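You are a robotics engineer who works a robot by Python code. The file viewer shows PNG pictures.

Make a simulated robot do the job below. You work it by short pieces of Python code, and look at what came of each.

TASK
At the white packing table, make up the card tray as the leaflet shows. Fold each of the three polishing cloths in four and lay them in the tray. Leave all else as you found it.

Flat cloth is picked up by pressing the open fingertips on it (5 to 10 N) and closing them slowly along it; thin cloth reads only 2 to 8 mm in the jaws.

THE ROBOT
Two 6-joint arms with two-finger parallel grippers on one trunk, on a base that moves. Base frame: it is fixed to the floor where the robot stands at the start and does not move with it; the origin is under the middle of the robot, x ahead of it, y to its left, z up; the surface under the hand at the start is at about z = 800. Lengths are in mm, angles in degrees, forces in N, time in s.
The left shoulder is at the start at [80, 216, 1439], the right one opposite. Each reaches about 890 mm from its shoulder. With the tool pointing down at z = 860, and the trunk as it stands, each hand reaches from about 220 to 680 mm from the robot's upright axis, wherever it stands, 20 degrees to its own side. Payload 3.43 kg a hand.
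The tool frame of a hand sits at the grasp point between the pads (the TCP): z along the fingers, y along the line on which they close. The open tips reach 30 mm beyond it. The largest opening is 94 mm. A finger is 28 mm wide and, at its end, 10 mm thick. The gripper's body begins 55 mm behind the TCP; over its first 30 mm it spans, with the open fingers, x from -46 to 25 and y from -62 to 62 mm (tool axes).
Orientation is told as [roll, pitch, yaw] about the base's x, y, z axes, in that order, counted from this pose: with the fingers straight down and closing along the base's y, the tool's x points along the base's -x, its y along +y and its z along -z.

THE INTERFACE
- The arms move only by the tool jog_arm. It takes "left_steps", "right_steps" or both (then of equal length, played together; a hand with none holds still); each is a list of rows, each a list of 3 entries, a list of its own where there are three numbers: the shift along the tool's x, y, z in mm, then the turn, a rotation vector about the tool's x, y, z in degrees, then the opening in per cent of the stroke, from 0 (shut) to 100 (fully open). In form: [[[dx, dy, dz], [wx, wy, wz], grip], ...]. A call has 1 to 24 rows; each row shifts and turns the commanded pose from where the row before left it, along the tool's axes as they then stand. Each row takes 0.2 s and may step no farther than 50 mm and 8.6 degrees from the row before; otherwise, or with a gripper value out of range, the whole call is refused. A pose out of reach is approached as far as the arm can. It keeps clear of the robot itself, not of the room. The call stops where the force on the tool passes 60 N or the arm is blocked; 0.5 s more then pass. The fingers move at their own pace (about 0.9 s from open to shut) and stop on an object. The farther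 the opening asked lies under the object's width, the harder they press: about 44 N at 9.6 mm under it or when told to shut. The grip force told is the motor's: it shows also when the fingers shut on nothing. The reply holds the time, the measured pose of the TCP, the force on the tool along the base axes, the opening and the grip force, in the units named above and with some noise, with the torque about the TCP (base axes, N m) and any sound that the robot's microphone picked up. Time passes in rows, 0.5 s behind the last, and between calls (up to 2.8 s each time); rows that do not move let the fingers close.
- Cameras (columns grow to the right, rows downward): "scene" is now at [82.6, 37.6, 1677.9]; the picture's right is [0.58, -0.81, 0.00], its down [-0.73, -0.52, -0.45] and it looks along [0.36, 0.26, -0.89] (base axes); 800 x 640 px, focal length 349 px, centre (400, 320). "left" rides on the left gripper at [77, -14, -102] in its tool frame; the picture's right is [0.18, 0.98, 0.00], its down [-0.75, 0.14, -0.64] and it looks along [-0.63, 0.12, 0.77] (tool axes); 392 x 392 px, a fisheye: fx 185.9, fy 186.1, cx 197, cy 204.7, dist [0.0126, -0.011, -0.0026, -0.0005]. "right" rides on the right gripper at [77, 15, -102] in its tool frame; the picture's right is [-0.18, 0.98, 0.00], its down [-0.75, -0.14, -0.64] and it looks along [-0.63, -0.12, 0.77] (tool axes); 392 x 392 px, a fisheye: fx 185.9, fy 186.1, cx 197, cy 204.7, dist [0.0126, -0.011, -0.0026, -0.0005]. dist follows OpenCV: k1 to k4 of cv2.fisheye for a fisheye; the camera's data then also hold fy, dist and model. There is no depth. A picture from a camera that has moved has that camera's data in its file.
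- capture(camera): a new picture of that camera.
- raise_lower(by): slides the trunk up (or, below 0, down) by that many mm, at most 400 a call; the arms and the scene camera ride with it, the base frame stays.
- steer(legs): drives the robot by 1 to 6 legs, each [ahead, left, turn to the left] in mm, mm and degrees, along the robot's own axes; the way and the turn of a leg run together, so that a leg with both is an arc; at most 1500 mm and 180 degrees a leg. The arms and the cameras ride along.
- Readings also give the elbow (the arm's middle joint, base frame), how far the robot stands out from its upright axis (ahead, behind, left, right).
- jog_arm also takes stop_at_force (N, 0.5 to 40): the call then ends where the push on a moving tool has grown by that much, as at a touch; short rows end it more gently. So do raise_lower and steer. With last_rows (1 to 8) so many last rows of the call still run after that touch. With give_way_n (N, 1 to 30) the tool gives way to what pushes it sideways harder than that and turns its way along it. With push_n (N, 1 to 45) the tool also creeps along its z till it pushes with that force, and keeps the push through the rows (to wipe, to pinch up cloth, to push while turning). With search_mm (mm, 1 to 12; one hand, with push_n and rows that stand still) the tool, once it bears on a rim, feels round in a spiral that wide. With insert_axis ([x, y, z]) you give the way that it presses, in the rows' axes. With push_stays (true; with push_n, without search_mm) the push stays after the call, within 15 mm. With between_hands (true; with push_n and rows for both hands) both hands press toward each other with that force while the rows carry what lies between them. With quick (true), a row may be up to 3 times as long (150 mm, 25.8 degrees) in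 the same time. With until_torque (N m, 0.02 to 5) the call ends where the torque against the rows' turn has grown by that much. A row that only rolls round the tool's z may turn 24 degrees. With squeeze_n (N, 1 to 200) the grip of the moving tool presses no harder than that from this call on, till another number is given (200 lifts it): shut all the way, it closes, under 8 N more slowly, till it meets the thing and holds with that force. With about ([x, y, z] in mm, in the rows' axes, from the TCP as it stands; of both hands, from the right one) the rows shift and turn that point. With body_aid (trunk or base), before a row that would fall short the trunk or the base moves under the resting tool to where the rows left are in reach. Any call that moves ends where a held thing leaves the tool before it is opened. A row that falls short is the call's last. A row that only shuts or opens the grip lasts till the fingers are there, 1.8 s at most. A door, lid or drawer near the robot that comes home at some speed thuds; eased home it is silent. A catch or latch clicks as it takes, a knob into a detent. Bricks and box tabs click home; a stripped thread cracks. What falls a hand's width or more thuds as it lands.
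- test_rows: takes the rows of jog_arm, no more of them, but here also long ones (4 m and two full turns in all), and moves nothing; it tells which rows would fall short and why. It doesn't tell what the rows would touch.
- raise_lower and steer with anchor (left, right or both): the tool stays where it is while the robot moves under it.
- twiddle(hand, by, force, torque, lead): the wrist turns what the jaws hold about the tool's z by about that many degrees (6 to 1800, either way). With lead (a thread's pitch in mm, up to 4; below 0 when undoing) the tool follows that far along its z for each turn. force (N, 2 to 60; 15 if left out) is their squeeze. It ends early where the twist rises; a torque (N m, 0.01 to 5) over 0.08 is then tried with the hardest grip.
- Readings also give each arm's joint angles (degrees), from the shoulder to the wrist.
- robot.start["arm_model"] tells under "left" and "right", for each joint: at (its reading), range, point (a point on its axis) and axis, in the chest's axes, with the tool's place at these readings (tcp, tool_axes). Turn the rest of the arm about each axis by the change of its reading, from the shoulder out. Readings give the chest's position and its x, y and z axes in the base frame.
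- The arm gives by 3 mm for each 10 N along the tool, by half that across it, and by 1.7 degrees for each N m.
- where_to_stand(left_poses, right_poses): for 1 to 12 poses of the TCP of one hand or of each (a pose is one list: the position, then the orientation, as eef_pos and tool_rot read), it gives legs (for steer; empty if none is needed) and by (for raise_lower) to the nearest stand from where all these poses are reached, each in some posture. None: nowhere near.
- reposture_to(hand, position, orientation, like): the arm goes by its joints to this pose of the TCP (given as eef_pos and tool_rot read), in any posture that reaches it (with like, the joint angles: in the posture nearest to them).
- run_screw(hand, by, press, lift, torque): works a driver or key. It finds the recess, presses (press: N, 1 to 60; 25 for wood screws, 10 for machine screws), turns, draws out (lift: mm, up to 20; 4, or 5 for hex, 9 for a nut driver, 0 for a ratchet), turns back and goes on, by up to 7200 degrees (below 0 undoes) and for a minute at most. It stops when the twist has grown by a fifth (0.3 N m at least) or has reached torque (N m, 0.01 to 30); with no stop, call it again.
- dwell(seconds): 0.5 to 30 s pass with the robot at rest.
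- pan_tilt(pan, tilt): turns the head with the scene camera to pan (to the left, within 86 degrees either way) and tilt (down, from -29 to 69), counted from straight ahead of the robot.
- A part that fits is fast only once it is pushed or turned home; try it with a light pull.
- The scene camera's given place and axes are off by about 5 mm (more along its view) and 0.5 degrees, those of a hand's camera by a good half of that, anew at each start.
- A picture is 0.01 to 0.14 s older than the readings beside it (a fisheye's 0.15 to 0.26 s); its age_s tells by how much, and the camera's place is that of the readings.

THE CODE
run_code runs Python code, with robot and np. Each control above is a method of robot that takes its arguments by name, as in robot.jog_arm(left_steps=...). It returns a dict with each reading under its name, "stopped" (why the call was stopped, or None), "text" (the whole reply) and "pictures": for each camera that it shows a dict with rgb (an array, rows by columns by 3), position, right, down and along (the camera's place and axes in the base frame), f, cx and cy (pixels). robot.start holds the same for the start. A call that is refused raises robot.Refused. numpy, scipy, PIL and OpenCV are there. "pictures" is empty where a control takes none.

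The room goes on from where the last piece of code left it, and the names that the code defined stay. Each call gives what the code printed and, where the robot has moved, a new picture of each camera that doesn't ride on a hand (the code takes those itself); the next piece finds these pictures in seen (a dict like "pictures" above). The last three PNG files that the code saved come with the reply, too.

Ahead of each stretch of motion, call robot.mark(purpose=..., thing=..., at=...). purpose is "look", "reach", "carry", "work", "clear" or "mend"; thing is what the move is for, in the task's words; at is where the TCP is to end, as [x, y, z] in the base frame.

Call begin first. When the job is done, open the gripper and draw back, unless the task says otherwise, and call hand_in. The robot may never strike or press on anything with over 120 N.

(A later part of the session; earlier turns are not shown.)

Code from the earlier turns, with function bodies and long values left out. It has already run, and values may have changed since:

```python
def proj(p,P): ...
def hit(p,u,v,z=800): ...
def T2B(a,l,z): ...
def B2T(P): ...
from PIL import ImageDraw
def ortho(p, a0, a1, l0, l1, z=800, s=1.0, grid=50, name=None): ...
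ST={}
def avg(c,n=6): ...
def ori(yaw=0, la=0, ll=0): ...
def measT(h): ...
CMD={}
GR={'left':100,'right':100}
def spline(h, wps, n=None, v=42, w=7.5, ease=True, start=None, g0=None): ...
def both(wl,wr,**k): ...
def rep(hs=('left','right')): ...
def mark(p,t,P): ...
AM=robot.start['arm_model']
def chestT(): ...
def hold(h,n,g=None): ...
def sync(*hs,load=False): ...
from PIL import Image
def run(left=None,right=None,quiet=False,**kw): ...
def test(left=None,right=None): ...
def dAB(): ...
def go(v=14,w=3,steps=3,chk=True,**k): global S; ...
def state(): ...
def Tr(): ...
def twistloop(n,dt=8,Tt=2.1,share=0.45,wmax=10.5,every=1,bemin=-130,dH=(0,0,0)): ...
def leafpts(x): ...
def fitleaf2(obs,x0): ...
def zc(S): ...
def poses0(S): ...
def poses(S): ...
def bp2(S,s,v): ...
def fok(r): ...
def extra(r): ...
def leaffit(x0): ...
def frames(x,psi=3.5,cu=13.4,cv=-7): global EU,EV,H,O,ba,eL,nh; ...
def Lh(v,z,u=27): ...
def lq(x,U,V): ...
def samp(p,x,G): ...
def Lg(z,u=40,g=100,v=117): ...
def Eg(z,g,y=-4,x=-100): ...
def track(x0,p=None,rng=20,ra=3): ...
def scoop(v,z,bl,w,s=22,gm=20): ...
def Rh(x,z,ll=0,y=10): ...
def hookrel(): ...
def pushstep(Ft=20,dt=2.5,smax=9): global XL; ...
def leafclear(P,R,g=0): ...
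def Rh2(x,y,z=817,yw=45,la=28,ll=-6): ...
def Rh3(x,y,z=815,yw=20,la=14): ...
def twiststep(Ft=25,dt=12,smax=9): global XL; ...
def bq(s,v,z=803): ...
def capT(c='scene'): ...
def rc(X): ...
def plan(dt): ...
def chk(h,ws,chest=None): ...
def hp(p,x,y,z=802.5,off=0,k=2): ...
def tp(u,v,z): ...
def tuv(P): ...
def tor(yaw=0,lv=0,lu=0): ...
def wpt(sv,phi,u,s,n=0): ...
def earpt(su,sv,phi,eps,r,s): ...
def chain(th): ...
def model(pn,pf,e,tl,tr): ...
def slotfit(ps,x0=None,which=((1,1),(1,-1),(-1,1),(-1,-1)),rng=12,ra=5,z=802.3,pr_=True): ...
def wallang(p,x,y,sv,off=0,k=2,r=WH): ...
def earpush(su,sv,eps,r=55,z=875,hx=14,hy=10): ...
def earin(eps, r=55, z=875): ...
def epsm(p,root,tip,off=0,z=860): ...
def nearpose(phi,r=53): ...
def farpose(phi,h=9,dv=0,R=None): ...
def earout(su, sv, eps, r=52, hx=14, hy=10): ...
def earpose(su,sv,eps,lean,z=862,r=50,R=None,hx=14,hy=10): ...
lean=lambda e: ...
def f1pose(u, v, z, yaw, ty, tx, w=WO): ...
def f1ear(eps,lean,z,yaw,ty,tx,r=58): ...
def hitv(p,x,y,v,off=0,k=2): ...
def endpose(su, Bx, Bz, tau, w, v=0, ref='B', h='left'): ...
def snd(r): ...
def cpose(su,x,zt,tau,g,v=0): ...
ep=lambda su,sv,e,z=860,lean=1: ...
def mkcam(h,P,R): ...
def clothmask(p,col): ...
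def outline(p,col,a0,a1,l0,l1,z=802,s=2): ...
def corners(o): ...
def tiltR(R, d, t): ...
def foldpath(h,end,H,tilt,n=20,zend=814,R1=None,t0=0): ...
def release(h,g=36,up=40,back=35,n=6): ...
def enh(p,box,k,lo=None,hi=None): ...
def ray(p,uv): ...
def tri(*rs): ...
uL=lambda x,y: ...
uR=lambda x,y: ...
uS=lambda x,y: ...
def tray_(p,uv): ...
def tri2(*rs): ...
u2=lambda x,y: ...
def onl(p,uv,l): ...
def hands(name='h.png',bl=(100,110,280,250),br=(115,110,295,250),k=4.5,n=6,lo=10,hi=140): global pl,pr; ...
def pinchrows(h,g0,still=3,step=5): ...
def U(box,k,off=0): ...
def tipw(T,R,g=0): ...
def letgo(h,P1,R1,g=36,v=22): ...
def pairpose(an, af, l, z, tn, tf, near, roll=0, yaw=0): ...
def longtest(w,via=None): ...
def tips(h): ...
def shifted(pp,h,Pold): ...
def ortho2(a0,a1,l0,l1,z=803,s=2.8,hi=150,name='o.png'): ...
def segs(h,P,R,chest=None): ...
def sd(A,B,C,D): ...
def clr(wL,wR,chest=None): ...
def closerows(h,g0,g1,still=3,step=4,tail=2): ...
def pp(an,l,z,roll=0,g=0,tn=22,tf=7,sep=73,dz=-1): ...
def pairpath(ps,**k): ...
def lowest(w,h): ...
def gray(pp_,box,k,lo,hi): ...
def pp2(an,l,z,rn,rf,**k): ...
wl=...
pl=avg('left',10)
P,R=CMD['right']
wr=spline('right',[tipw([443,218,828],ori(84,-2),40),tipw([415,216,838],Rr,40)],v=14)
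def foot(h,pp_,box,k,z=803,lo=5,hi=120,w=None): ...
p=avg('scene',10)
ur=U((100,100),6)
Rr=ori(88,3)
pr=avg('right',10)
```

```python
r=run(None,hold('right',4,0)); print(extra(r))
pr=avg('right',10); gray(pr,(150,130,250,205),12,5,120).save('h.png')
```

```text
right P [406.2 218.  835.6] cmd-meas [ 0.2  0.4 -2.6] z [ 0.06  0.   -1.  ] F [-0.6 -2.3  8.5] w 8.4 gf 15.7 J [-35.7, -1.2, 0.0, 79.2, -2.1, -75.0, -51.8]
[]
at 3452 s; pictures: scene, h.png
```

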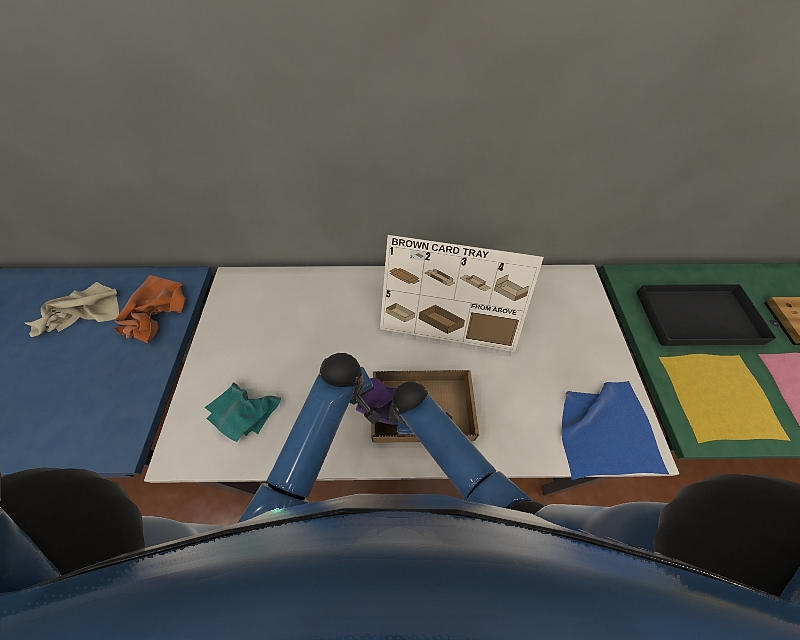

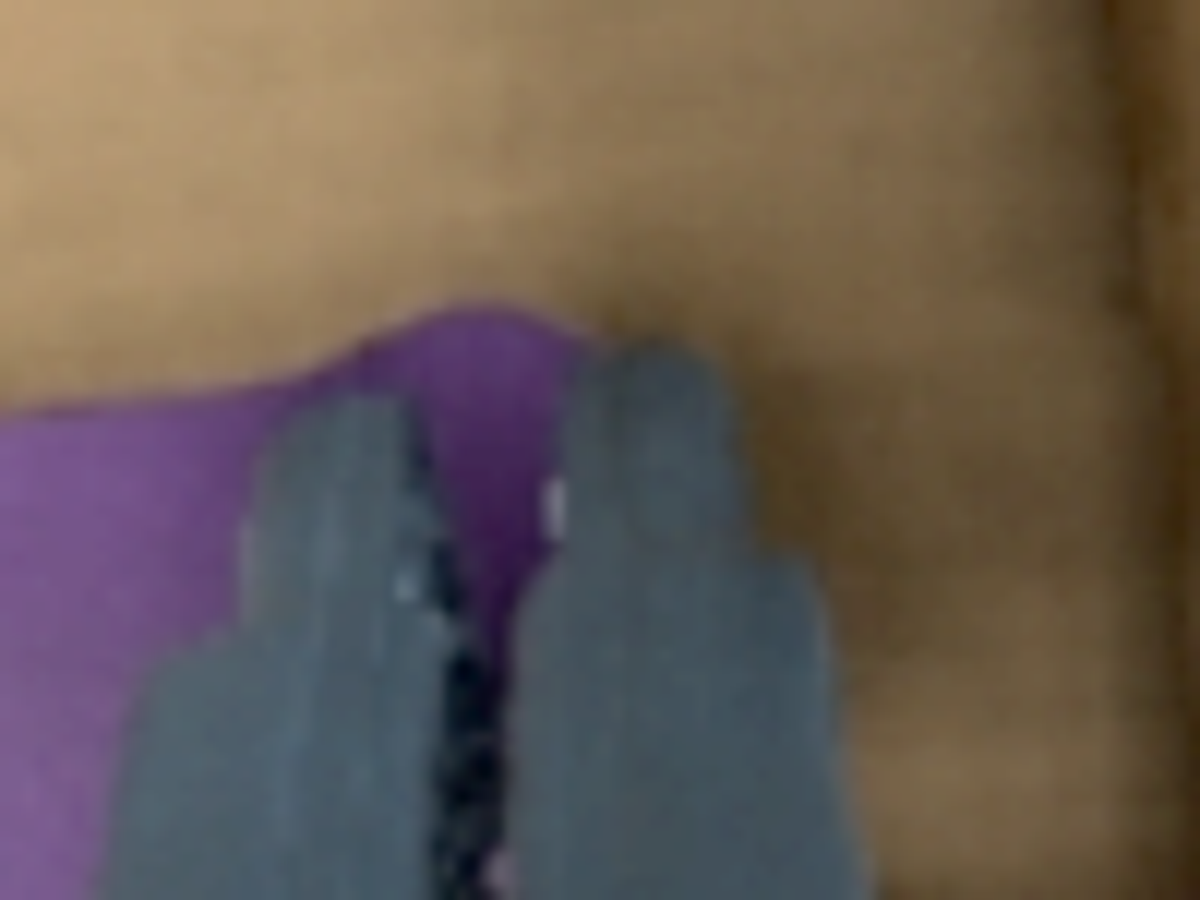

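```python
r=run(None,hold('right',2,5)+hold('right',5,0),squeeze_n=200); print(extra(r),ST['time_s'])
pr=avg('right',10); gray(pr,(150,130,250,205),12,5,120).save('h.png')
```

```text
right P [407.3 218.1 839.1] cmd-meas [-0.9  0.3 -6.1] z [ 0.07  0.   -1.  ] F [ 0.5 -2.1  1.1] w 1.8 gf 43.7 J [-35.7, -1.4, 0.0, 80.1, -2.2, -75.5, -51.8]
[] 3455.4
at 3455 s; pictures: scene, h.png
```

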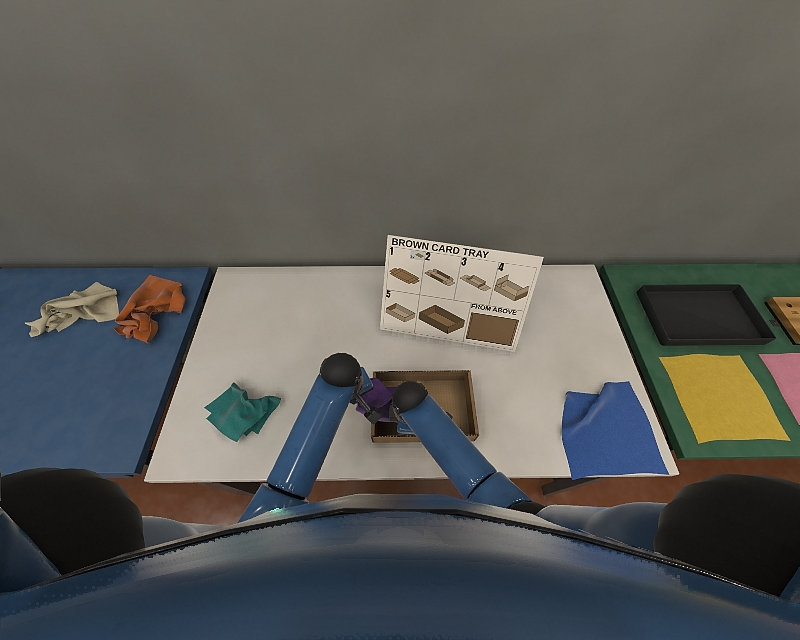

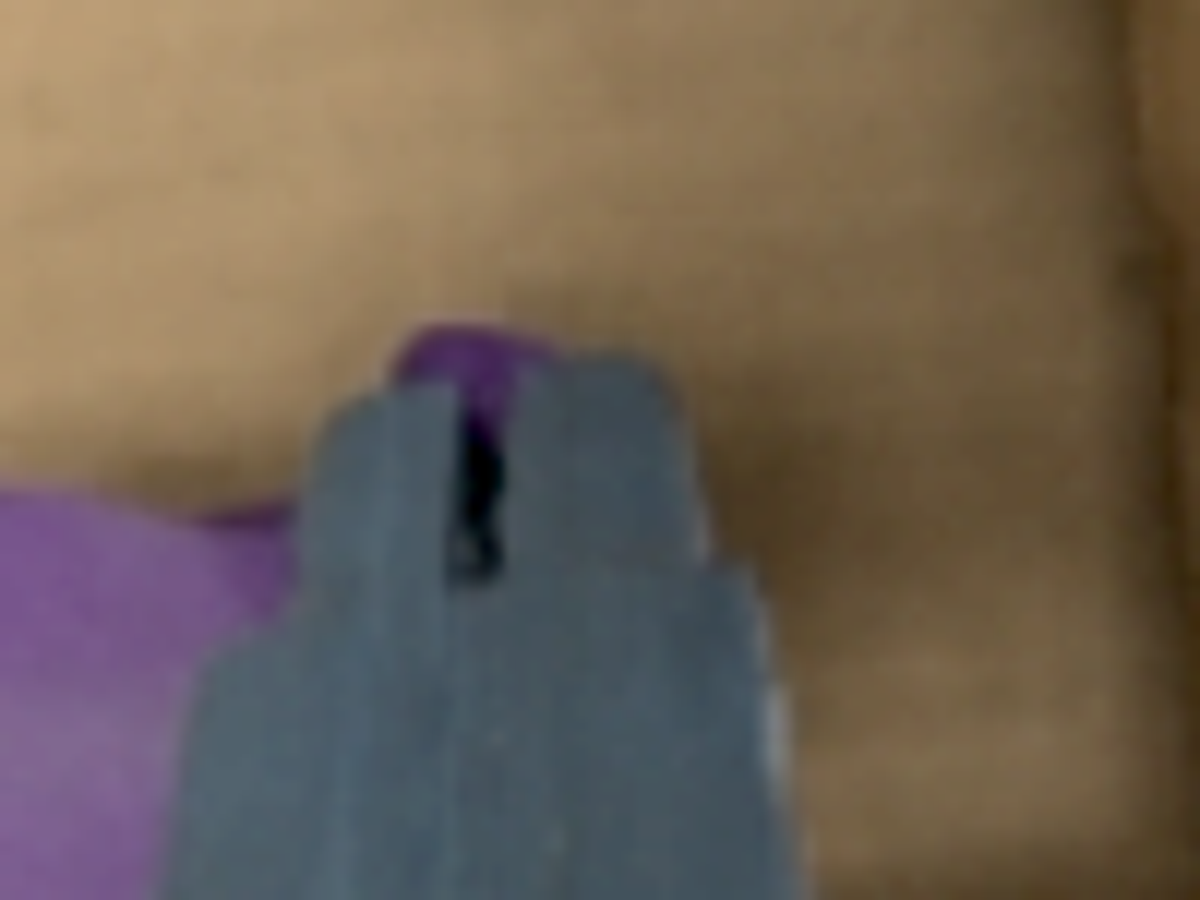

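```python
sync('right')
mark('mend','purple polishing cloth (lift it by its first fold)',[415,200,885])
run(None,spline('right',[tipw([412,212,830],ori(88,3)),tipw([420,200,855],ori(90,3))],v=10))
pr=avg('right',10); gray(pr,(110,110,290,240),7,5,120).save('h.png')
p=avg('scene',10); enh(p,(340,355,470,455),11,5,130).save('s.png')
```

```text
right P [418.  200.1 877.5] cmd-meas [ 0.5 -0.1  7.5] z [ 0.04 -0.01 -1.  ] F [ 0.8 -0.9 -0.8] w 1.8 gf 44.1 J [-31.9, -2.3, 0.0, 88.2, -1.5, -84.2, -58.4]
at 3458 s; pictures: scene, h.png, s.png
```

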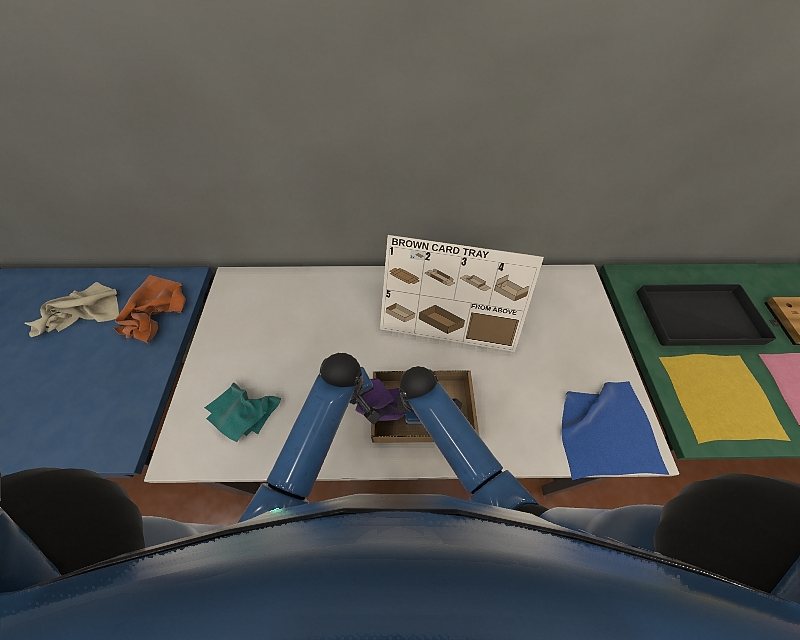

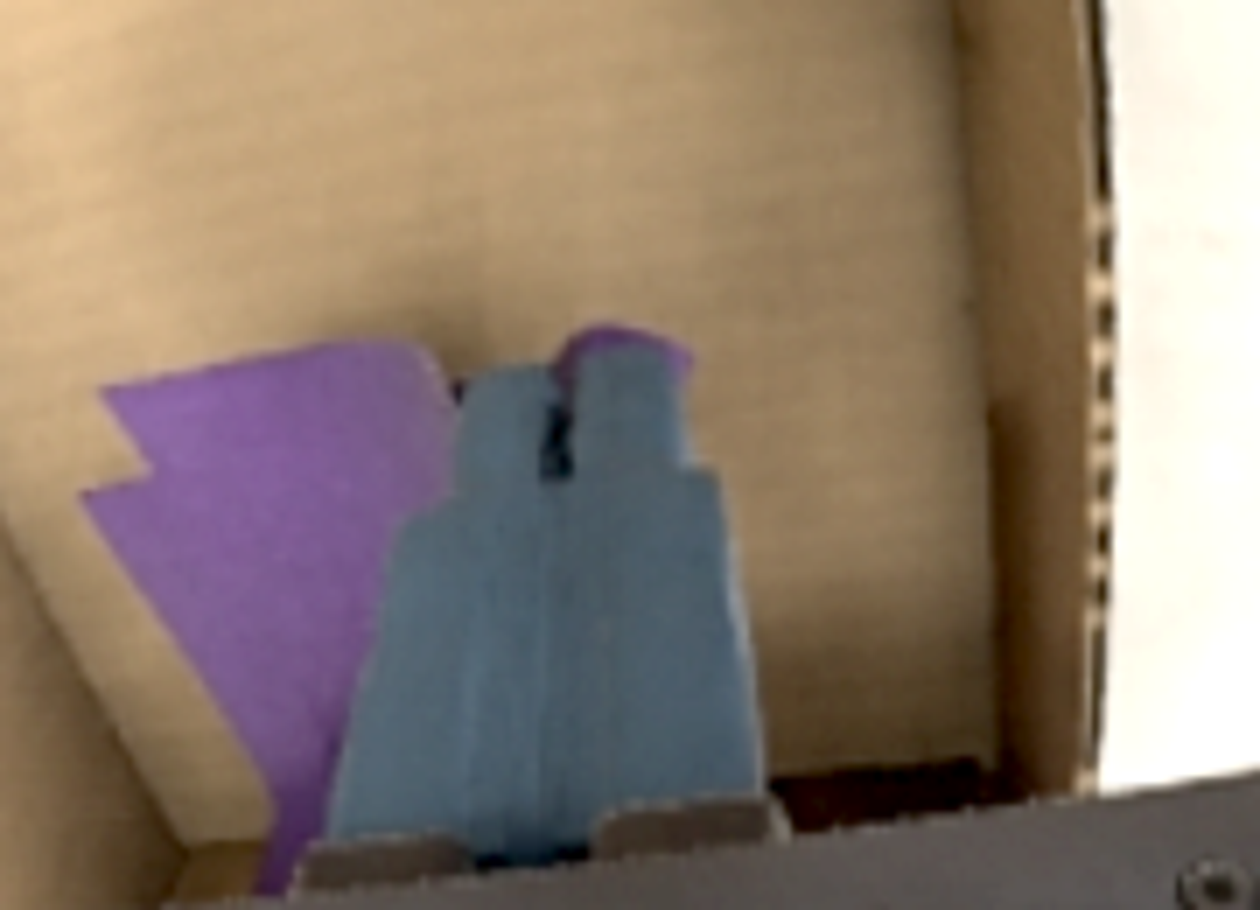

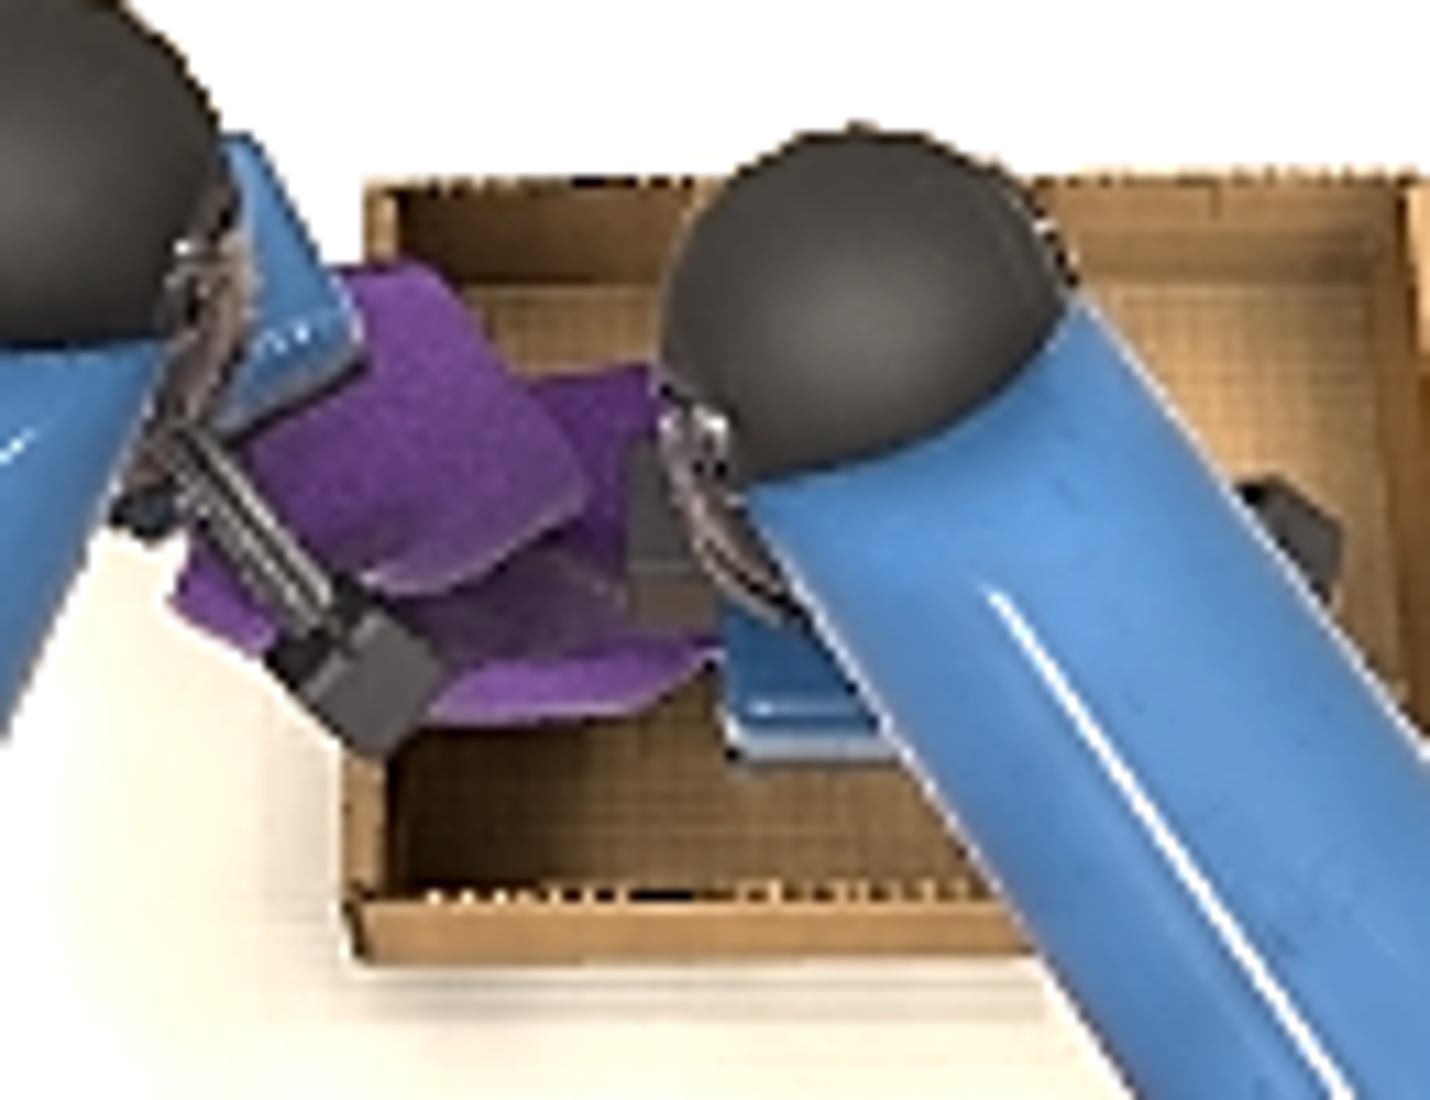

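```python
CMD['right']=(CMD['right'][0]-[0,0,6.5],CMD['right'][1])
mark('mend','purple polishing cloth (hang it by its first fold)',[425,500,1030])
wl,wr=both([tipw([440,385,945],ori(60,8)),tipw([432,450,990],ori(85,8)),tipw([428,500,1002],ori(90,8))],[tipw([426,200,925],ori(90,6)),tipw([430,248,990],ori(90,8)),tipw([428,293,1002],ori(90,8))],v=20)
print(len(wl),chk('left',wl)[-1],chk('right',wr)[-1]); assert test(wl,wr); run(wl,wr)
pl=avg('left',10); pr=avg('right',10)
gray(pr,(100,90,300,250),6,5,150).save('h.png'); gray(pl,(100,40,300,250),5,5,150).save('o.png')
p=avg('scene',12); enh(p,(260,330,410,440),9,5,170).save('s.png')
```

```text
12 [   9.  -11.  124.    1. -105.   81.    0.] [ -45.    6.  106.   -6. -106.  -47.    0.]
left P [ 423.5  501.2 1032.4] cmd-meas [ 0.3 -1.2 -0.7] z [ 0.14 -0.   -0.99] F [ 1.3 -2.7  1.3] w 2.4 gf 44.1 J [9.9, -11.0, 0.0, 124.5, 1.7, -105.6, 81.1]
right P [ 424.7  296.3 1031.3] cmd-meas [-0.9 -3.3  0.4] z [ 0.13  0.   -0.99] F [ 0.2  2.8 -1. ] w 1.8 gf 43.6 J [-44.7, 6.6, 0.0, 105.5, -5.2, -106.8, -47.4]
at 3461 s; pictures: scene, h.png, o.png, s.png
```

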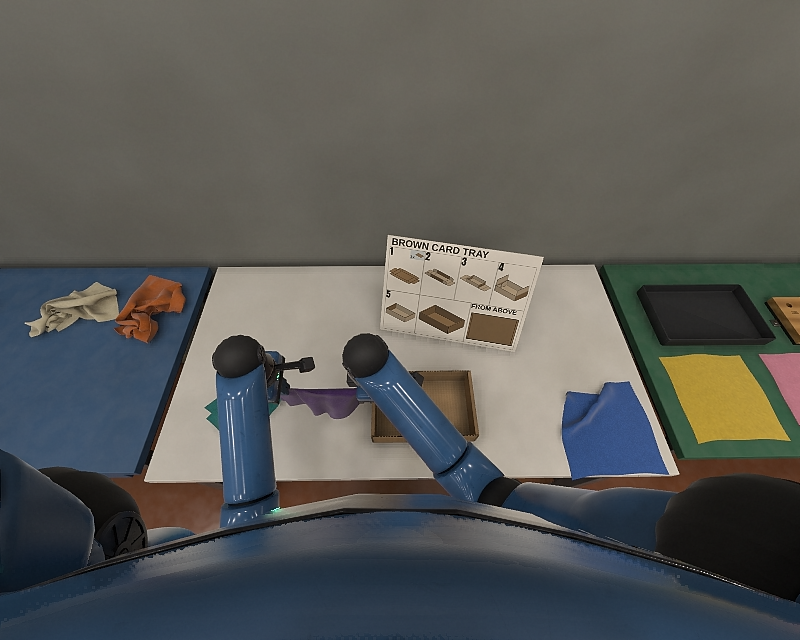

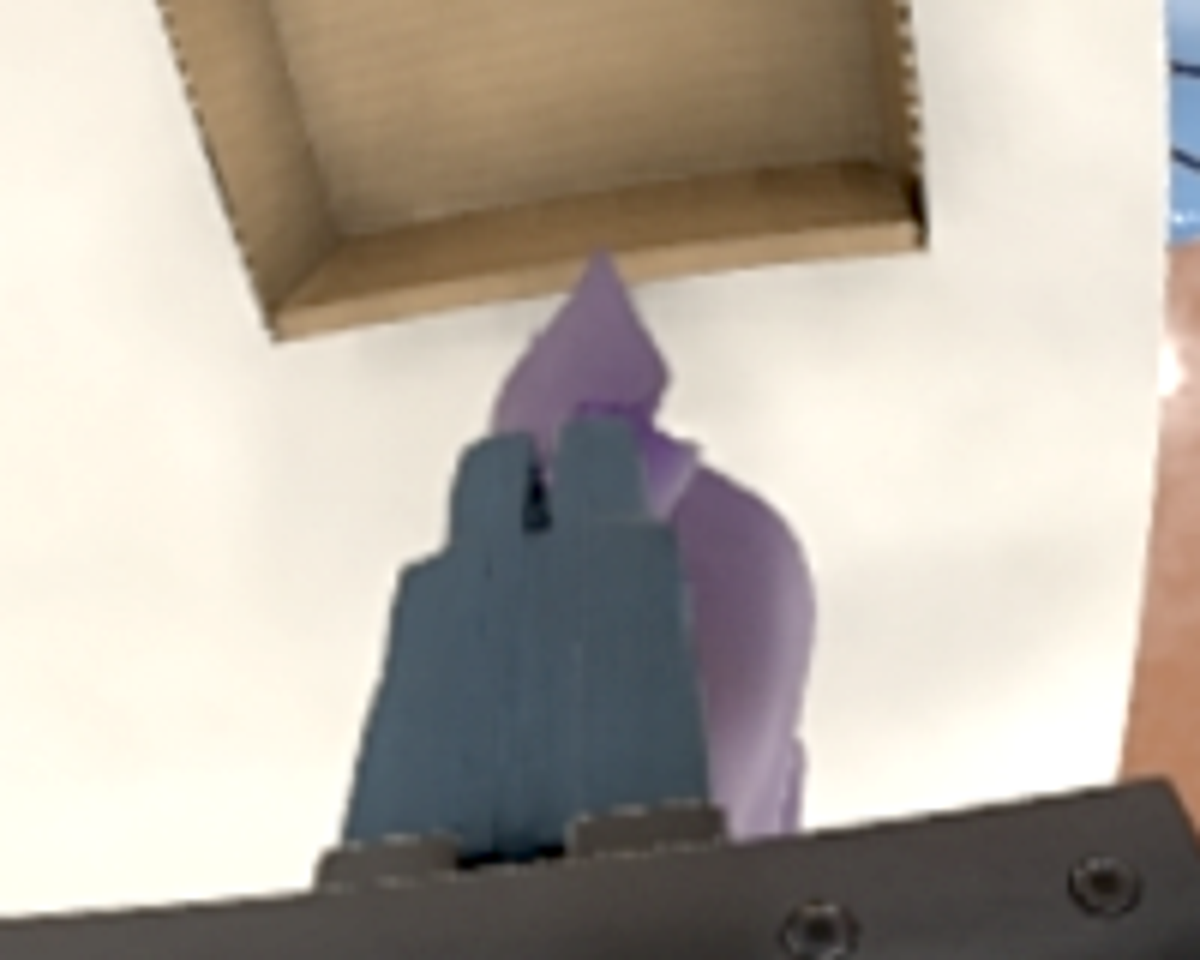

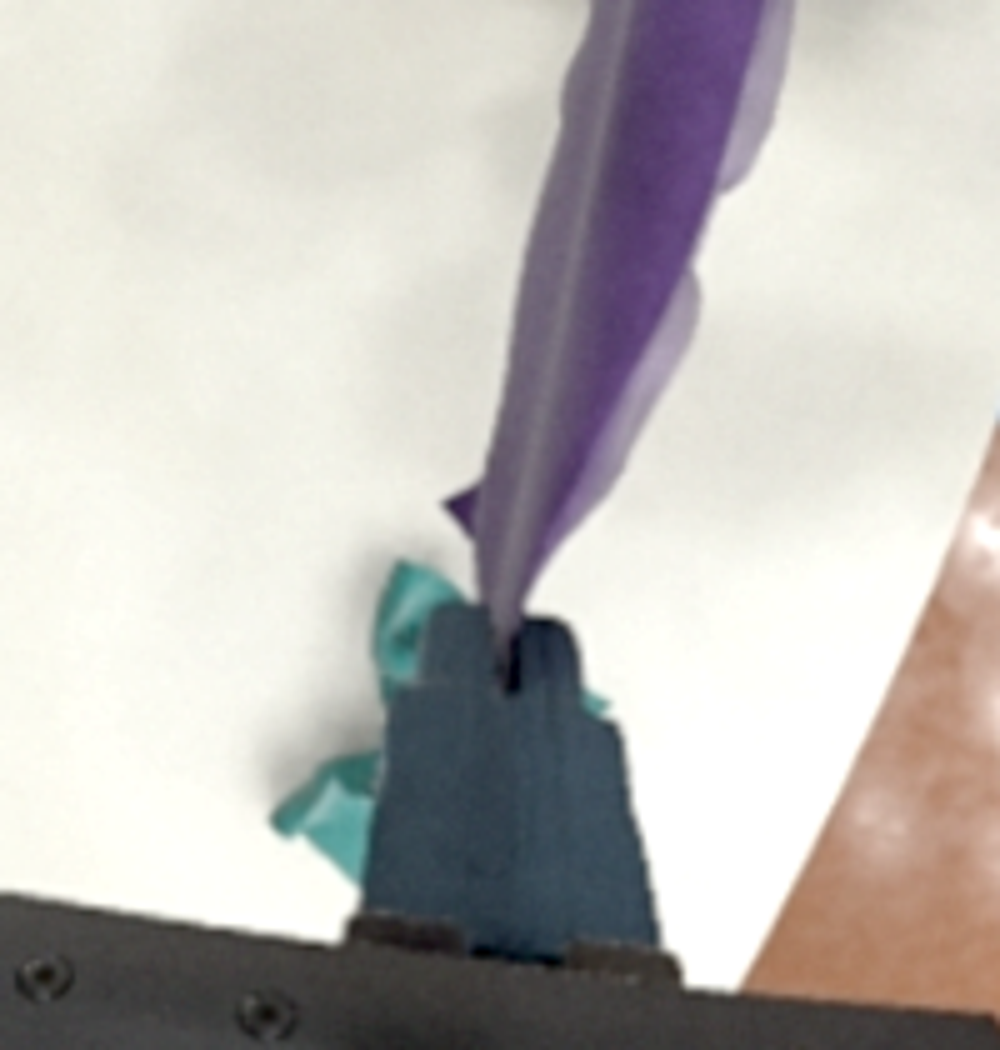

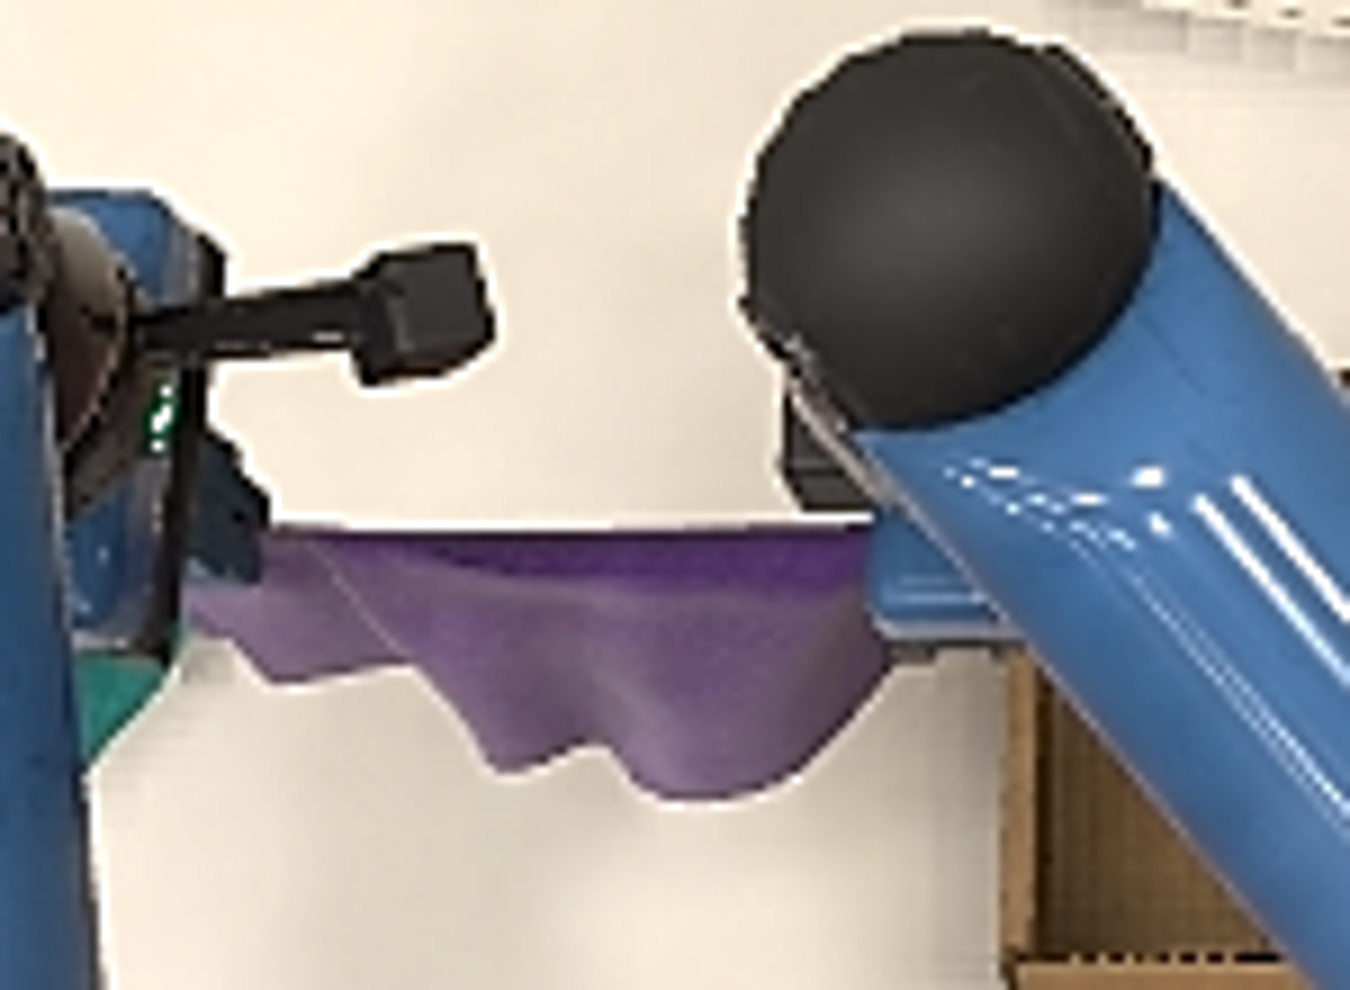

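```python
ps=avg('scene',6)
Image.fromarray(ps['rgb']).resize((1200,960),Image.BICUBIC).save('s.png')
hands('h.png',bl=(0,0,392,392),br=(0,0,392,392),k=2.2,lo=5,hi=190)
rep(); print(ST['robot x, y, heading'], chestT()[0], GR)
for P in ([424,501,1000],[425,296,1000],[424,520,880],[424,275,880]): print(proj(ps,T2B(*P)))
```

```text
left P [ 423.5  501.2 1032.4] cmd-meas [ 0.3 -1.2 -0.7] z [ 0.14 -0.   -0.99] F [ 1.3 -2.7  1.3] w 2.4 gf 44.1 J [9.9, -11.0, 0.0, 124.5, 1.7, -105.6, 81.1]
right P [ 424.7  296.3 1031.3] cmd-meas [-0.9 -3.3  0.4] z [ 0.13  0.   -0.99] F [ 0.2  2.8 -1. ] w 1.8 gf 43.6 J [-44.7, 6.6, 0.0, 105.5, -5.2, -106.8, -47.4]
[-108.7, 220.0, 36.4] [  44.05782803  241.73017559 1505.3       ] {'left': 0, 'right': 0}
[283.98132621 391.84650475]
[375.21112666 391.16303586]
[289.82449837 408.65011804]
[386.30688495 408.36911791]
at 3461 s; pictures: s.png, h.png
```

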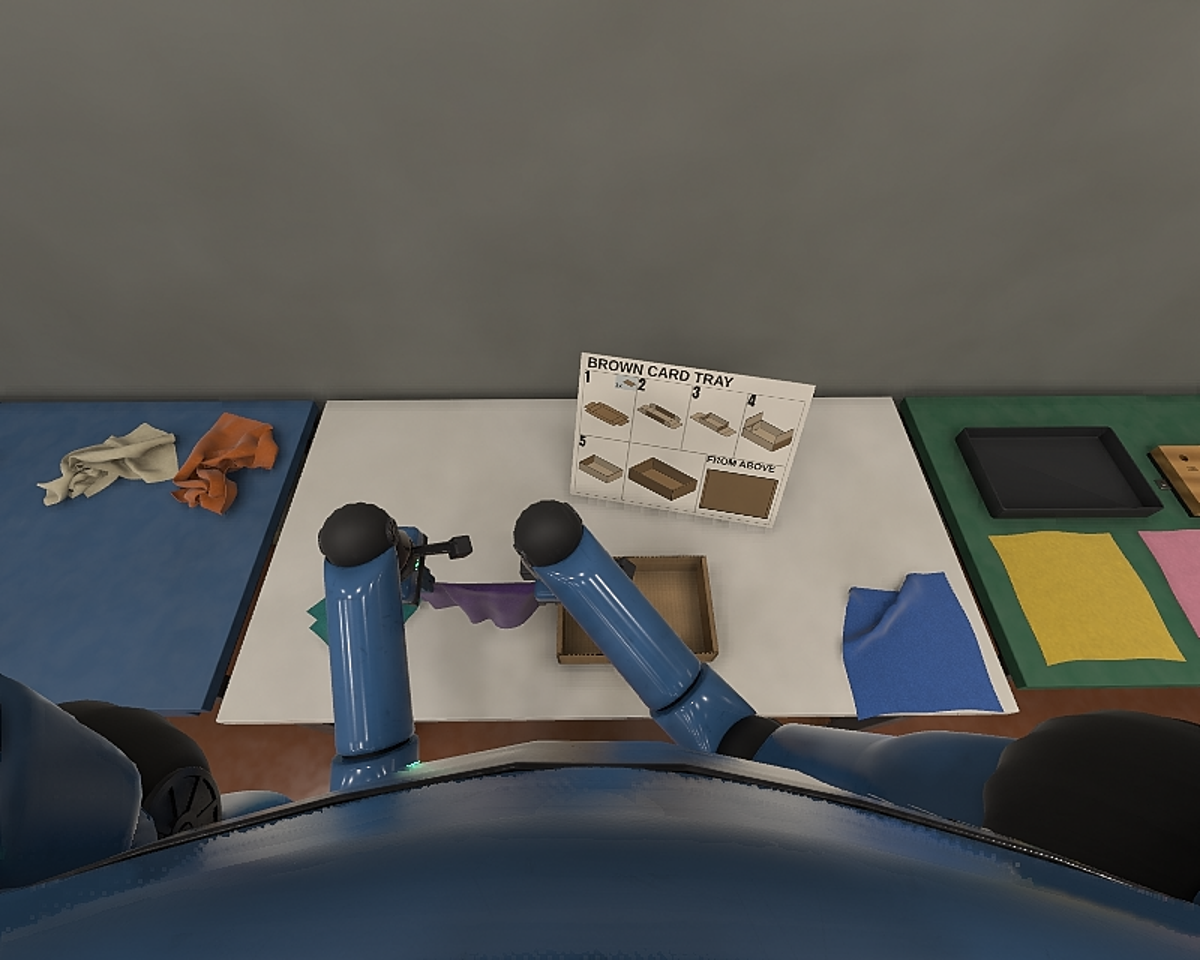

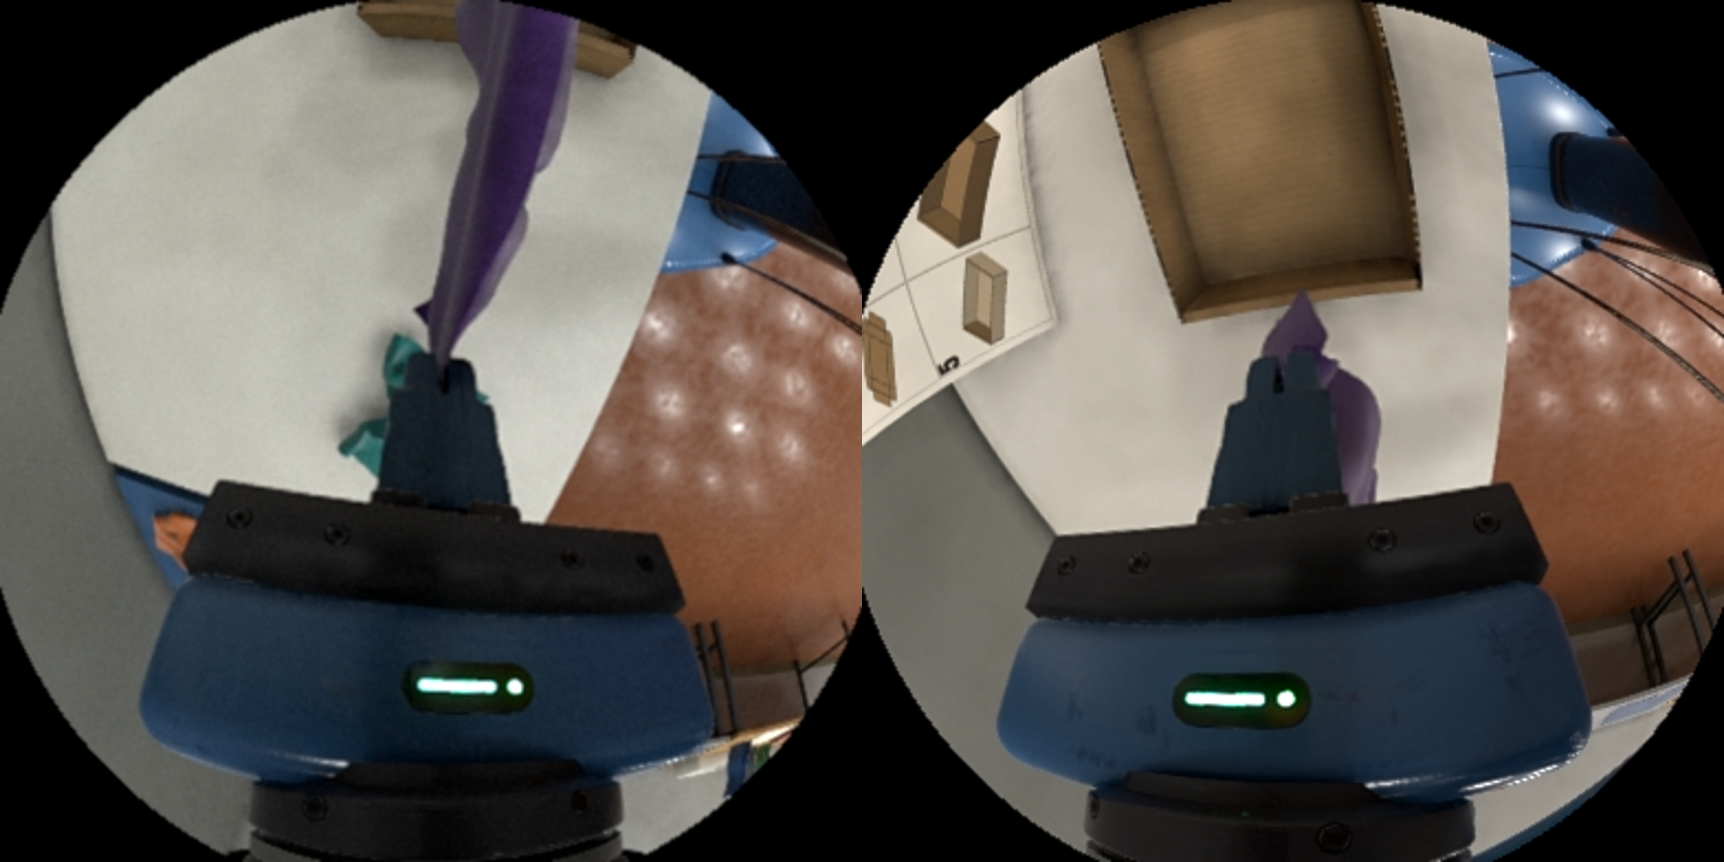

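```python
ps=avg('scene',10)
enh(ps,(265,365,395,435),10,10,190).save('s.png')
A=enh(pl,(160,0,290,190),5,5,170); B=enh(pr,(150,110,270,250),6,5,170)
I=Image.new('RGB',(A.width+B.width,max(A.height,B.height))); I.paste(A,(0,0)); I.paste(B,(A.width,0)); I.save('h.png')
print(B2T(np.array(ps['position'])))
```

```text
[ 144.86875604  241.13285451 1750.3       ]
at 3461 s; pictures: s.png, h.png
```

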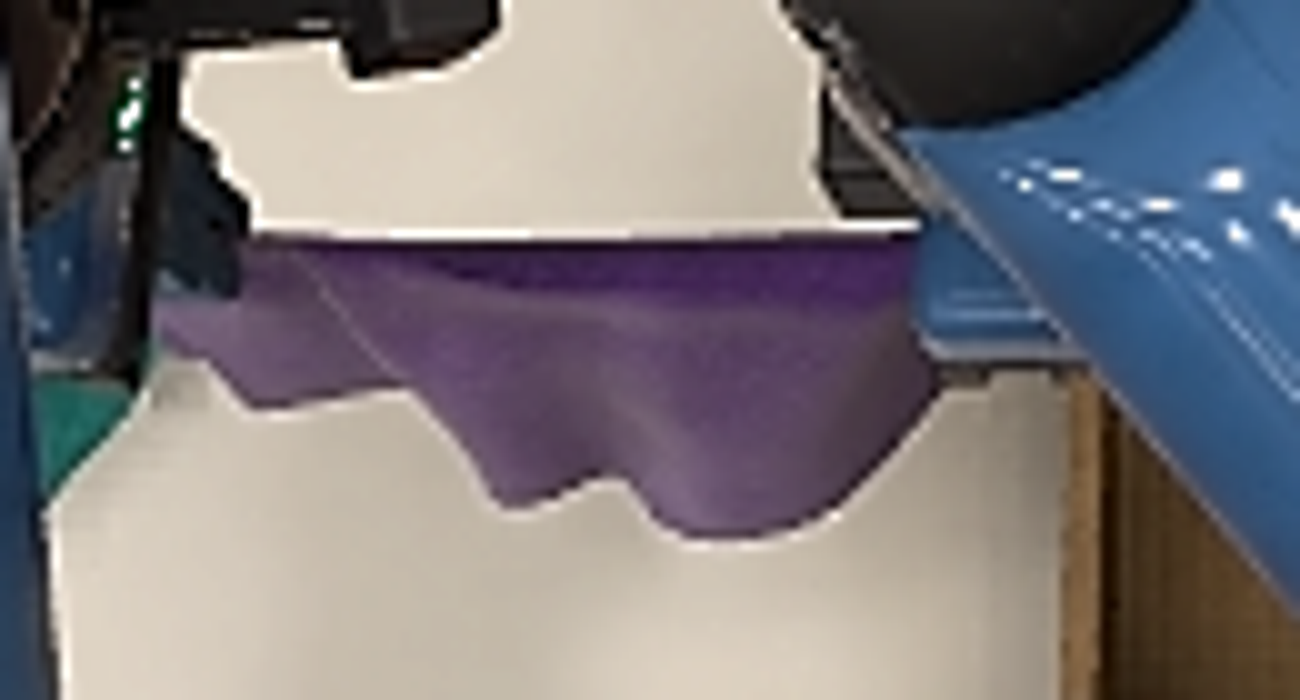

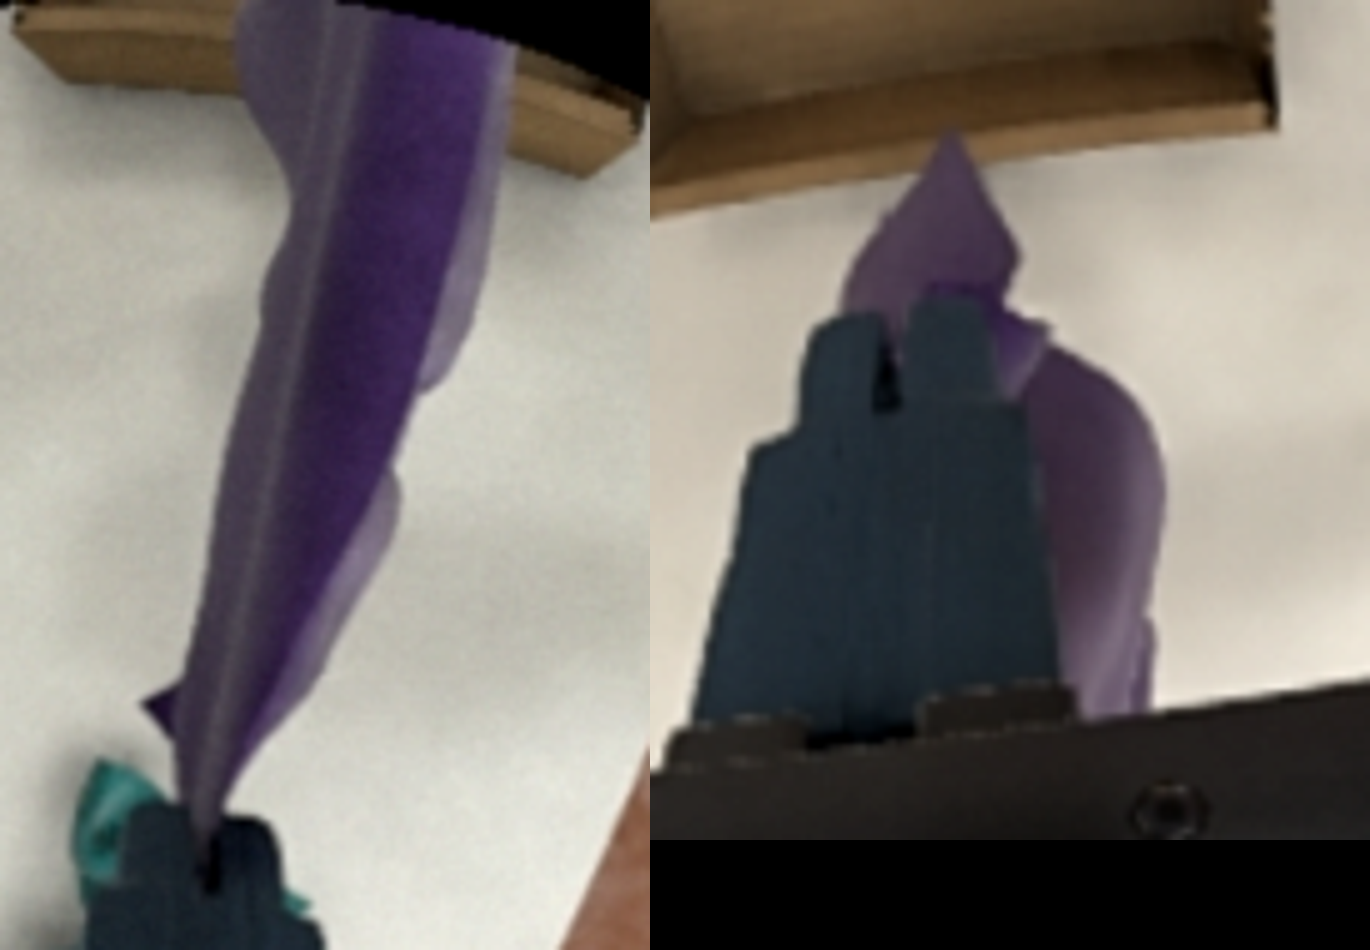

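```python
us=U((265,365,395,435),10); ul=U((160,0,290,190),5); ur=U((150,110,270,250),6,650)
S={'s_nearL':us(503,512),'s_b':us(610,478),'s_c':us(740,540),'s_d':us(255,408),'s_e':us(160,318),'s_f':us(410,388)}
L={'l_far':ul(140,705),'l_n1':ul(400,490),'l_n1b':ul(392,458),'l_n2':ul(425,392),'l_n3':ul(320,690),'l_n4':ul(490,250)}
for k,v in S.items():
    for k2,v2 in L.items():
        X,e=tri2(tray_(ps,v),tray_(pl,v2))
        if e[0]<5: print(k,k2,X,e)
```

```text
s_nearL l_n1 [400.6 444.4 902.6] [4.6, 4.6]
s_b l_n1b [407.7 429.2 894.9] [4.5, 4.5]
s_b l_n2 [403.1 417.6 920. ] [2.4, 2.4]
s_d l_far [470.2 558.8 768. ] [2.0, 2.0]
at 3461 s; pictures: none, as the robot has not moved
```

```python
A=ortho(ps,260,620,250,800,z=803,s=1.6,grid=50); B=ortho(pl,260,620,250,800,z=803,s=1.6,grid=50)
I=Image.new('RGB',(A.width*2,A.height)); I.paste(A,(0,0)); I.paste(B,(A.width,0)); I.save('o.png')
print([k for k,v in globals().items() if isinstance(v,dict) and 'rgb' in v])
print(AM['right']['range'],AM['left']['range'])
```

```text
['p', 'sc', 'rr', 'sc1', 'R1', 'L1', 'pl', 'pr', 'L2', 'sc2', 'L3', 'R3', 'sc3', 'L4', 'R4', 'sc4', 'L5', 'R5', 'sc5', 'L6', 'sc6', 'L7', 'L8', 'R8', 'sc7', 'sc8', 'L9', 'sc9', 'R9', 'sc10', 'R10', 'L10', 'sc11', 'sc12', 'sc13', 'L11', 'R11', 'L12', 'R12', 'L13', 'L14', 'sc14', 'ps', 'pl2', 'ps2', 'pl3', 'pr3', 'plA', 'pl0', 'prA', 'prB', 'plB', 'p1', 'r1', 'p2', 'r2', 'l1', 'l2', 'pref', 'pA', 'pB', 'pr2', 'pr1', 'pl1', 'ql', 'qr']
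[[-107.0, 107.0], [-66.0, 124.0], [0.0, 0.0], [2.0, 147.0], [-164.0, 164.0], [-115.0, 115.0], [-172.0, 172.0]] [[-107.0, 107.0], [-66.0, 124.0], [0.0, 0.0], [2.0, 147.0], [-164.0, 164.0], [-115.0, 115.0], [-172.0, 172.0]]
at 3461 s; pictures: o.png
```

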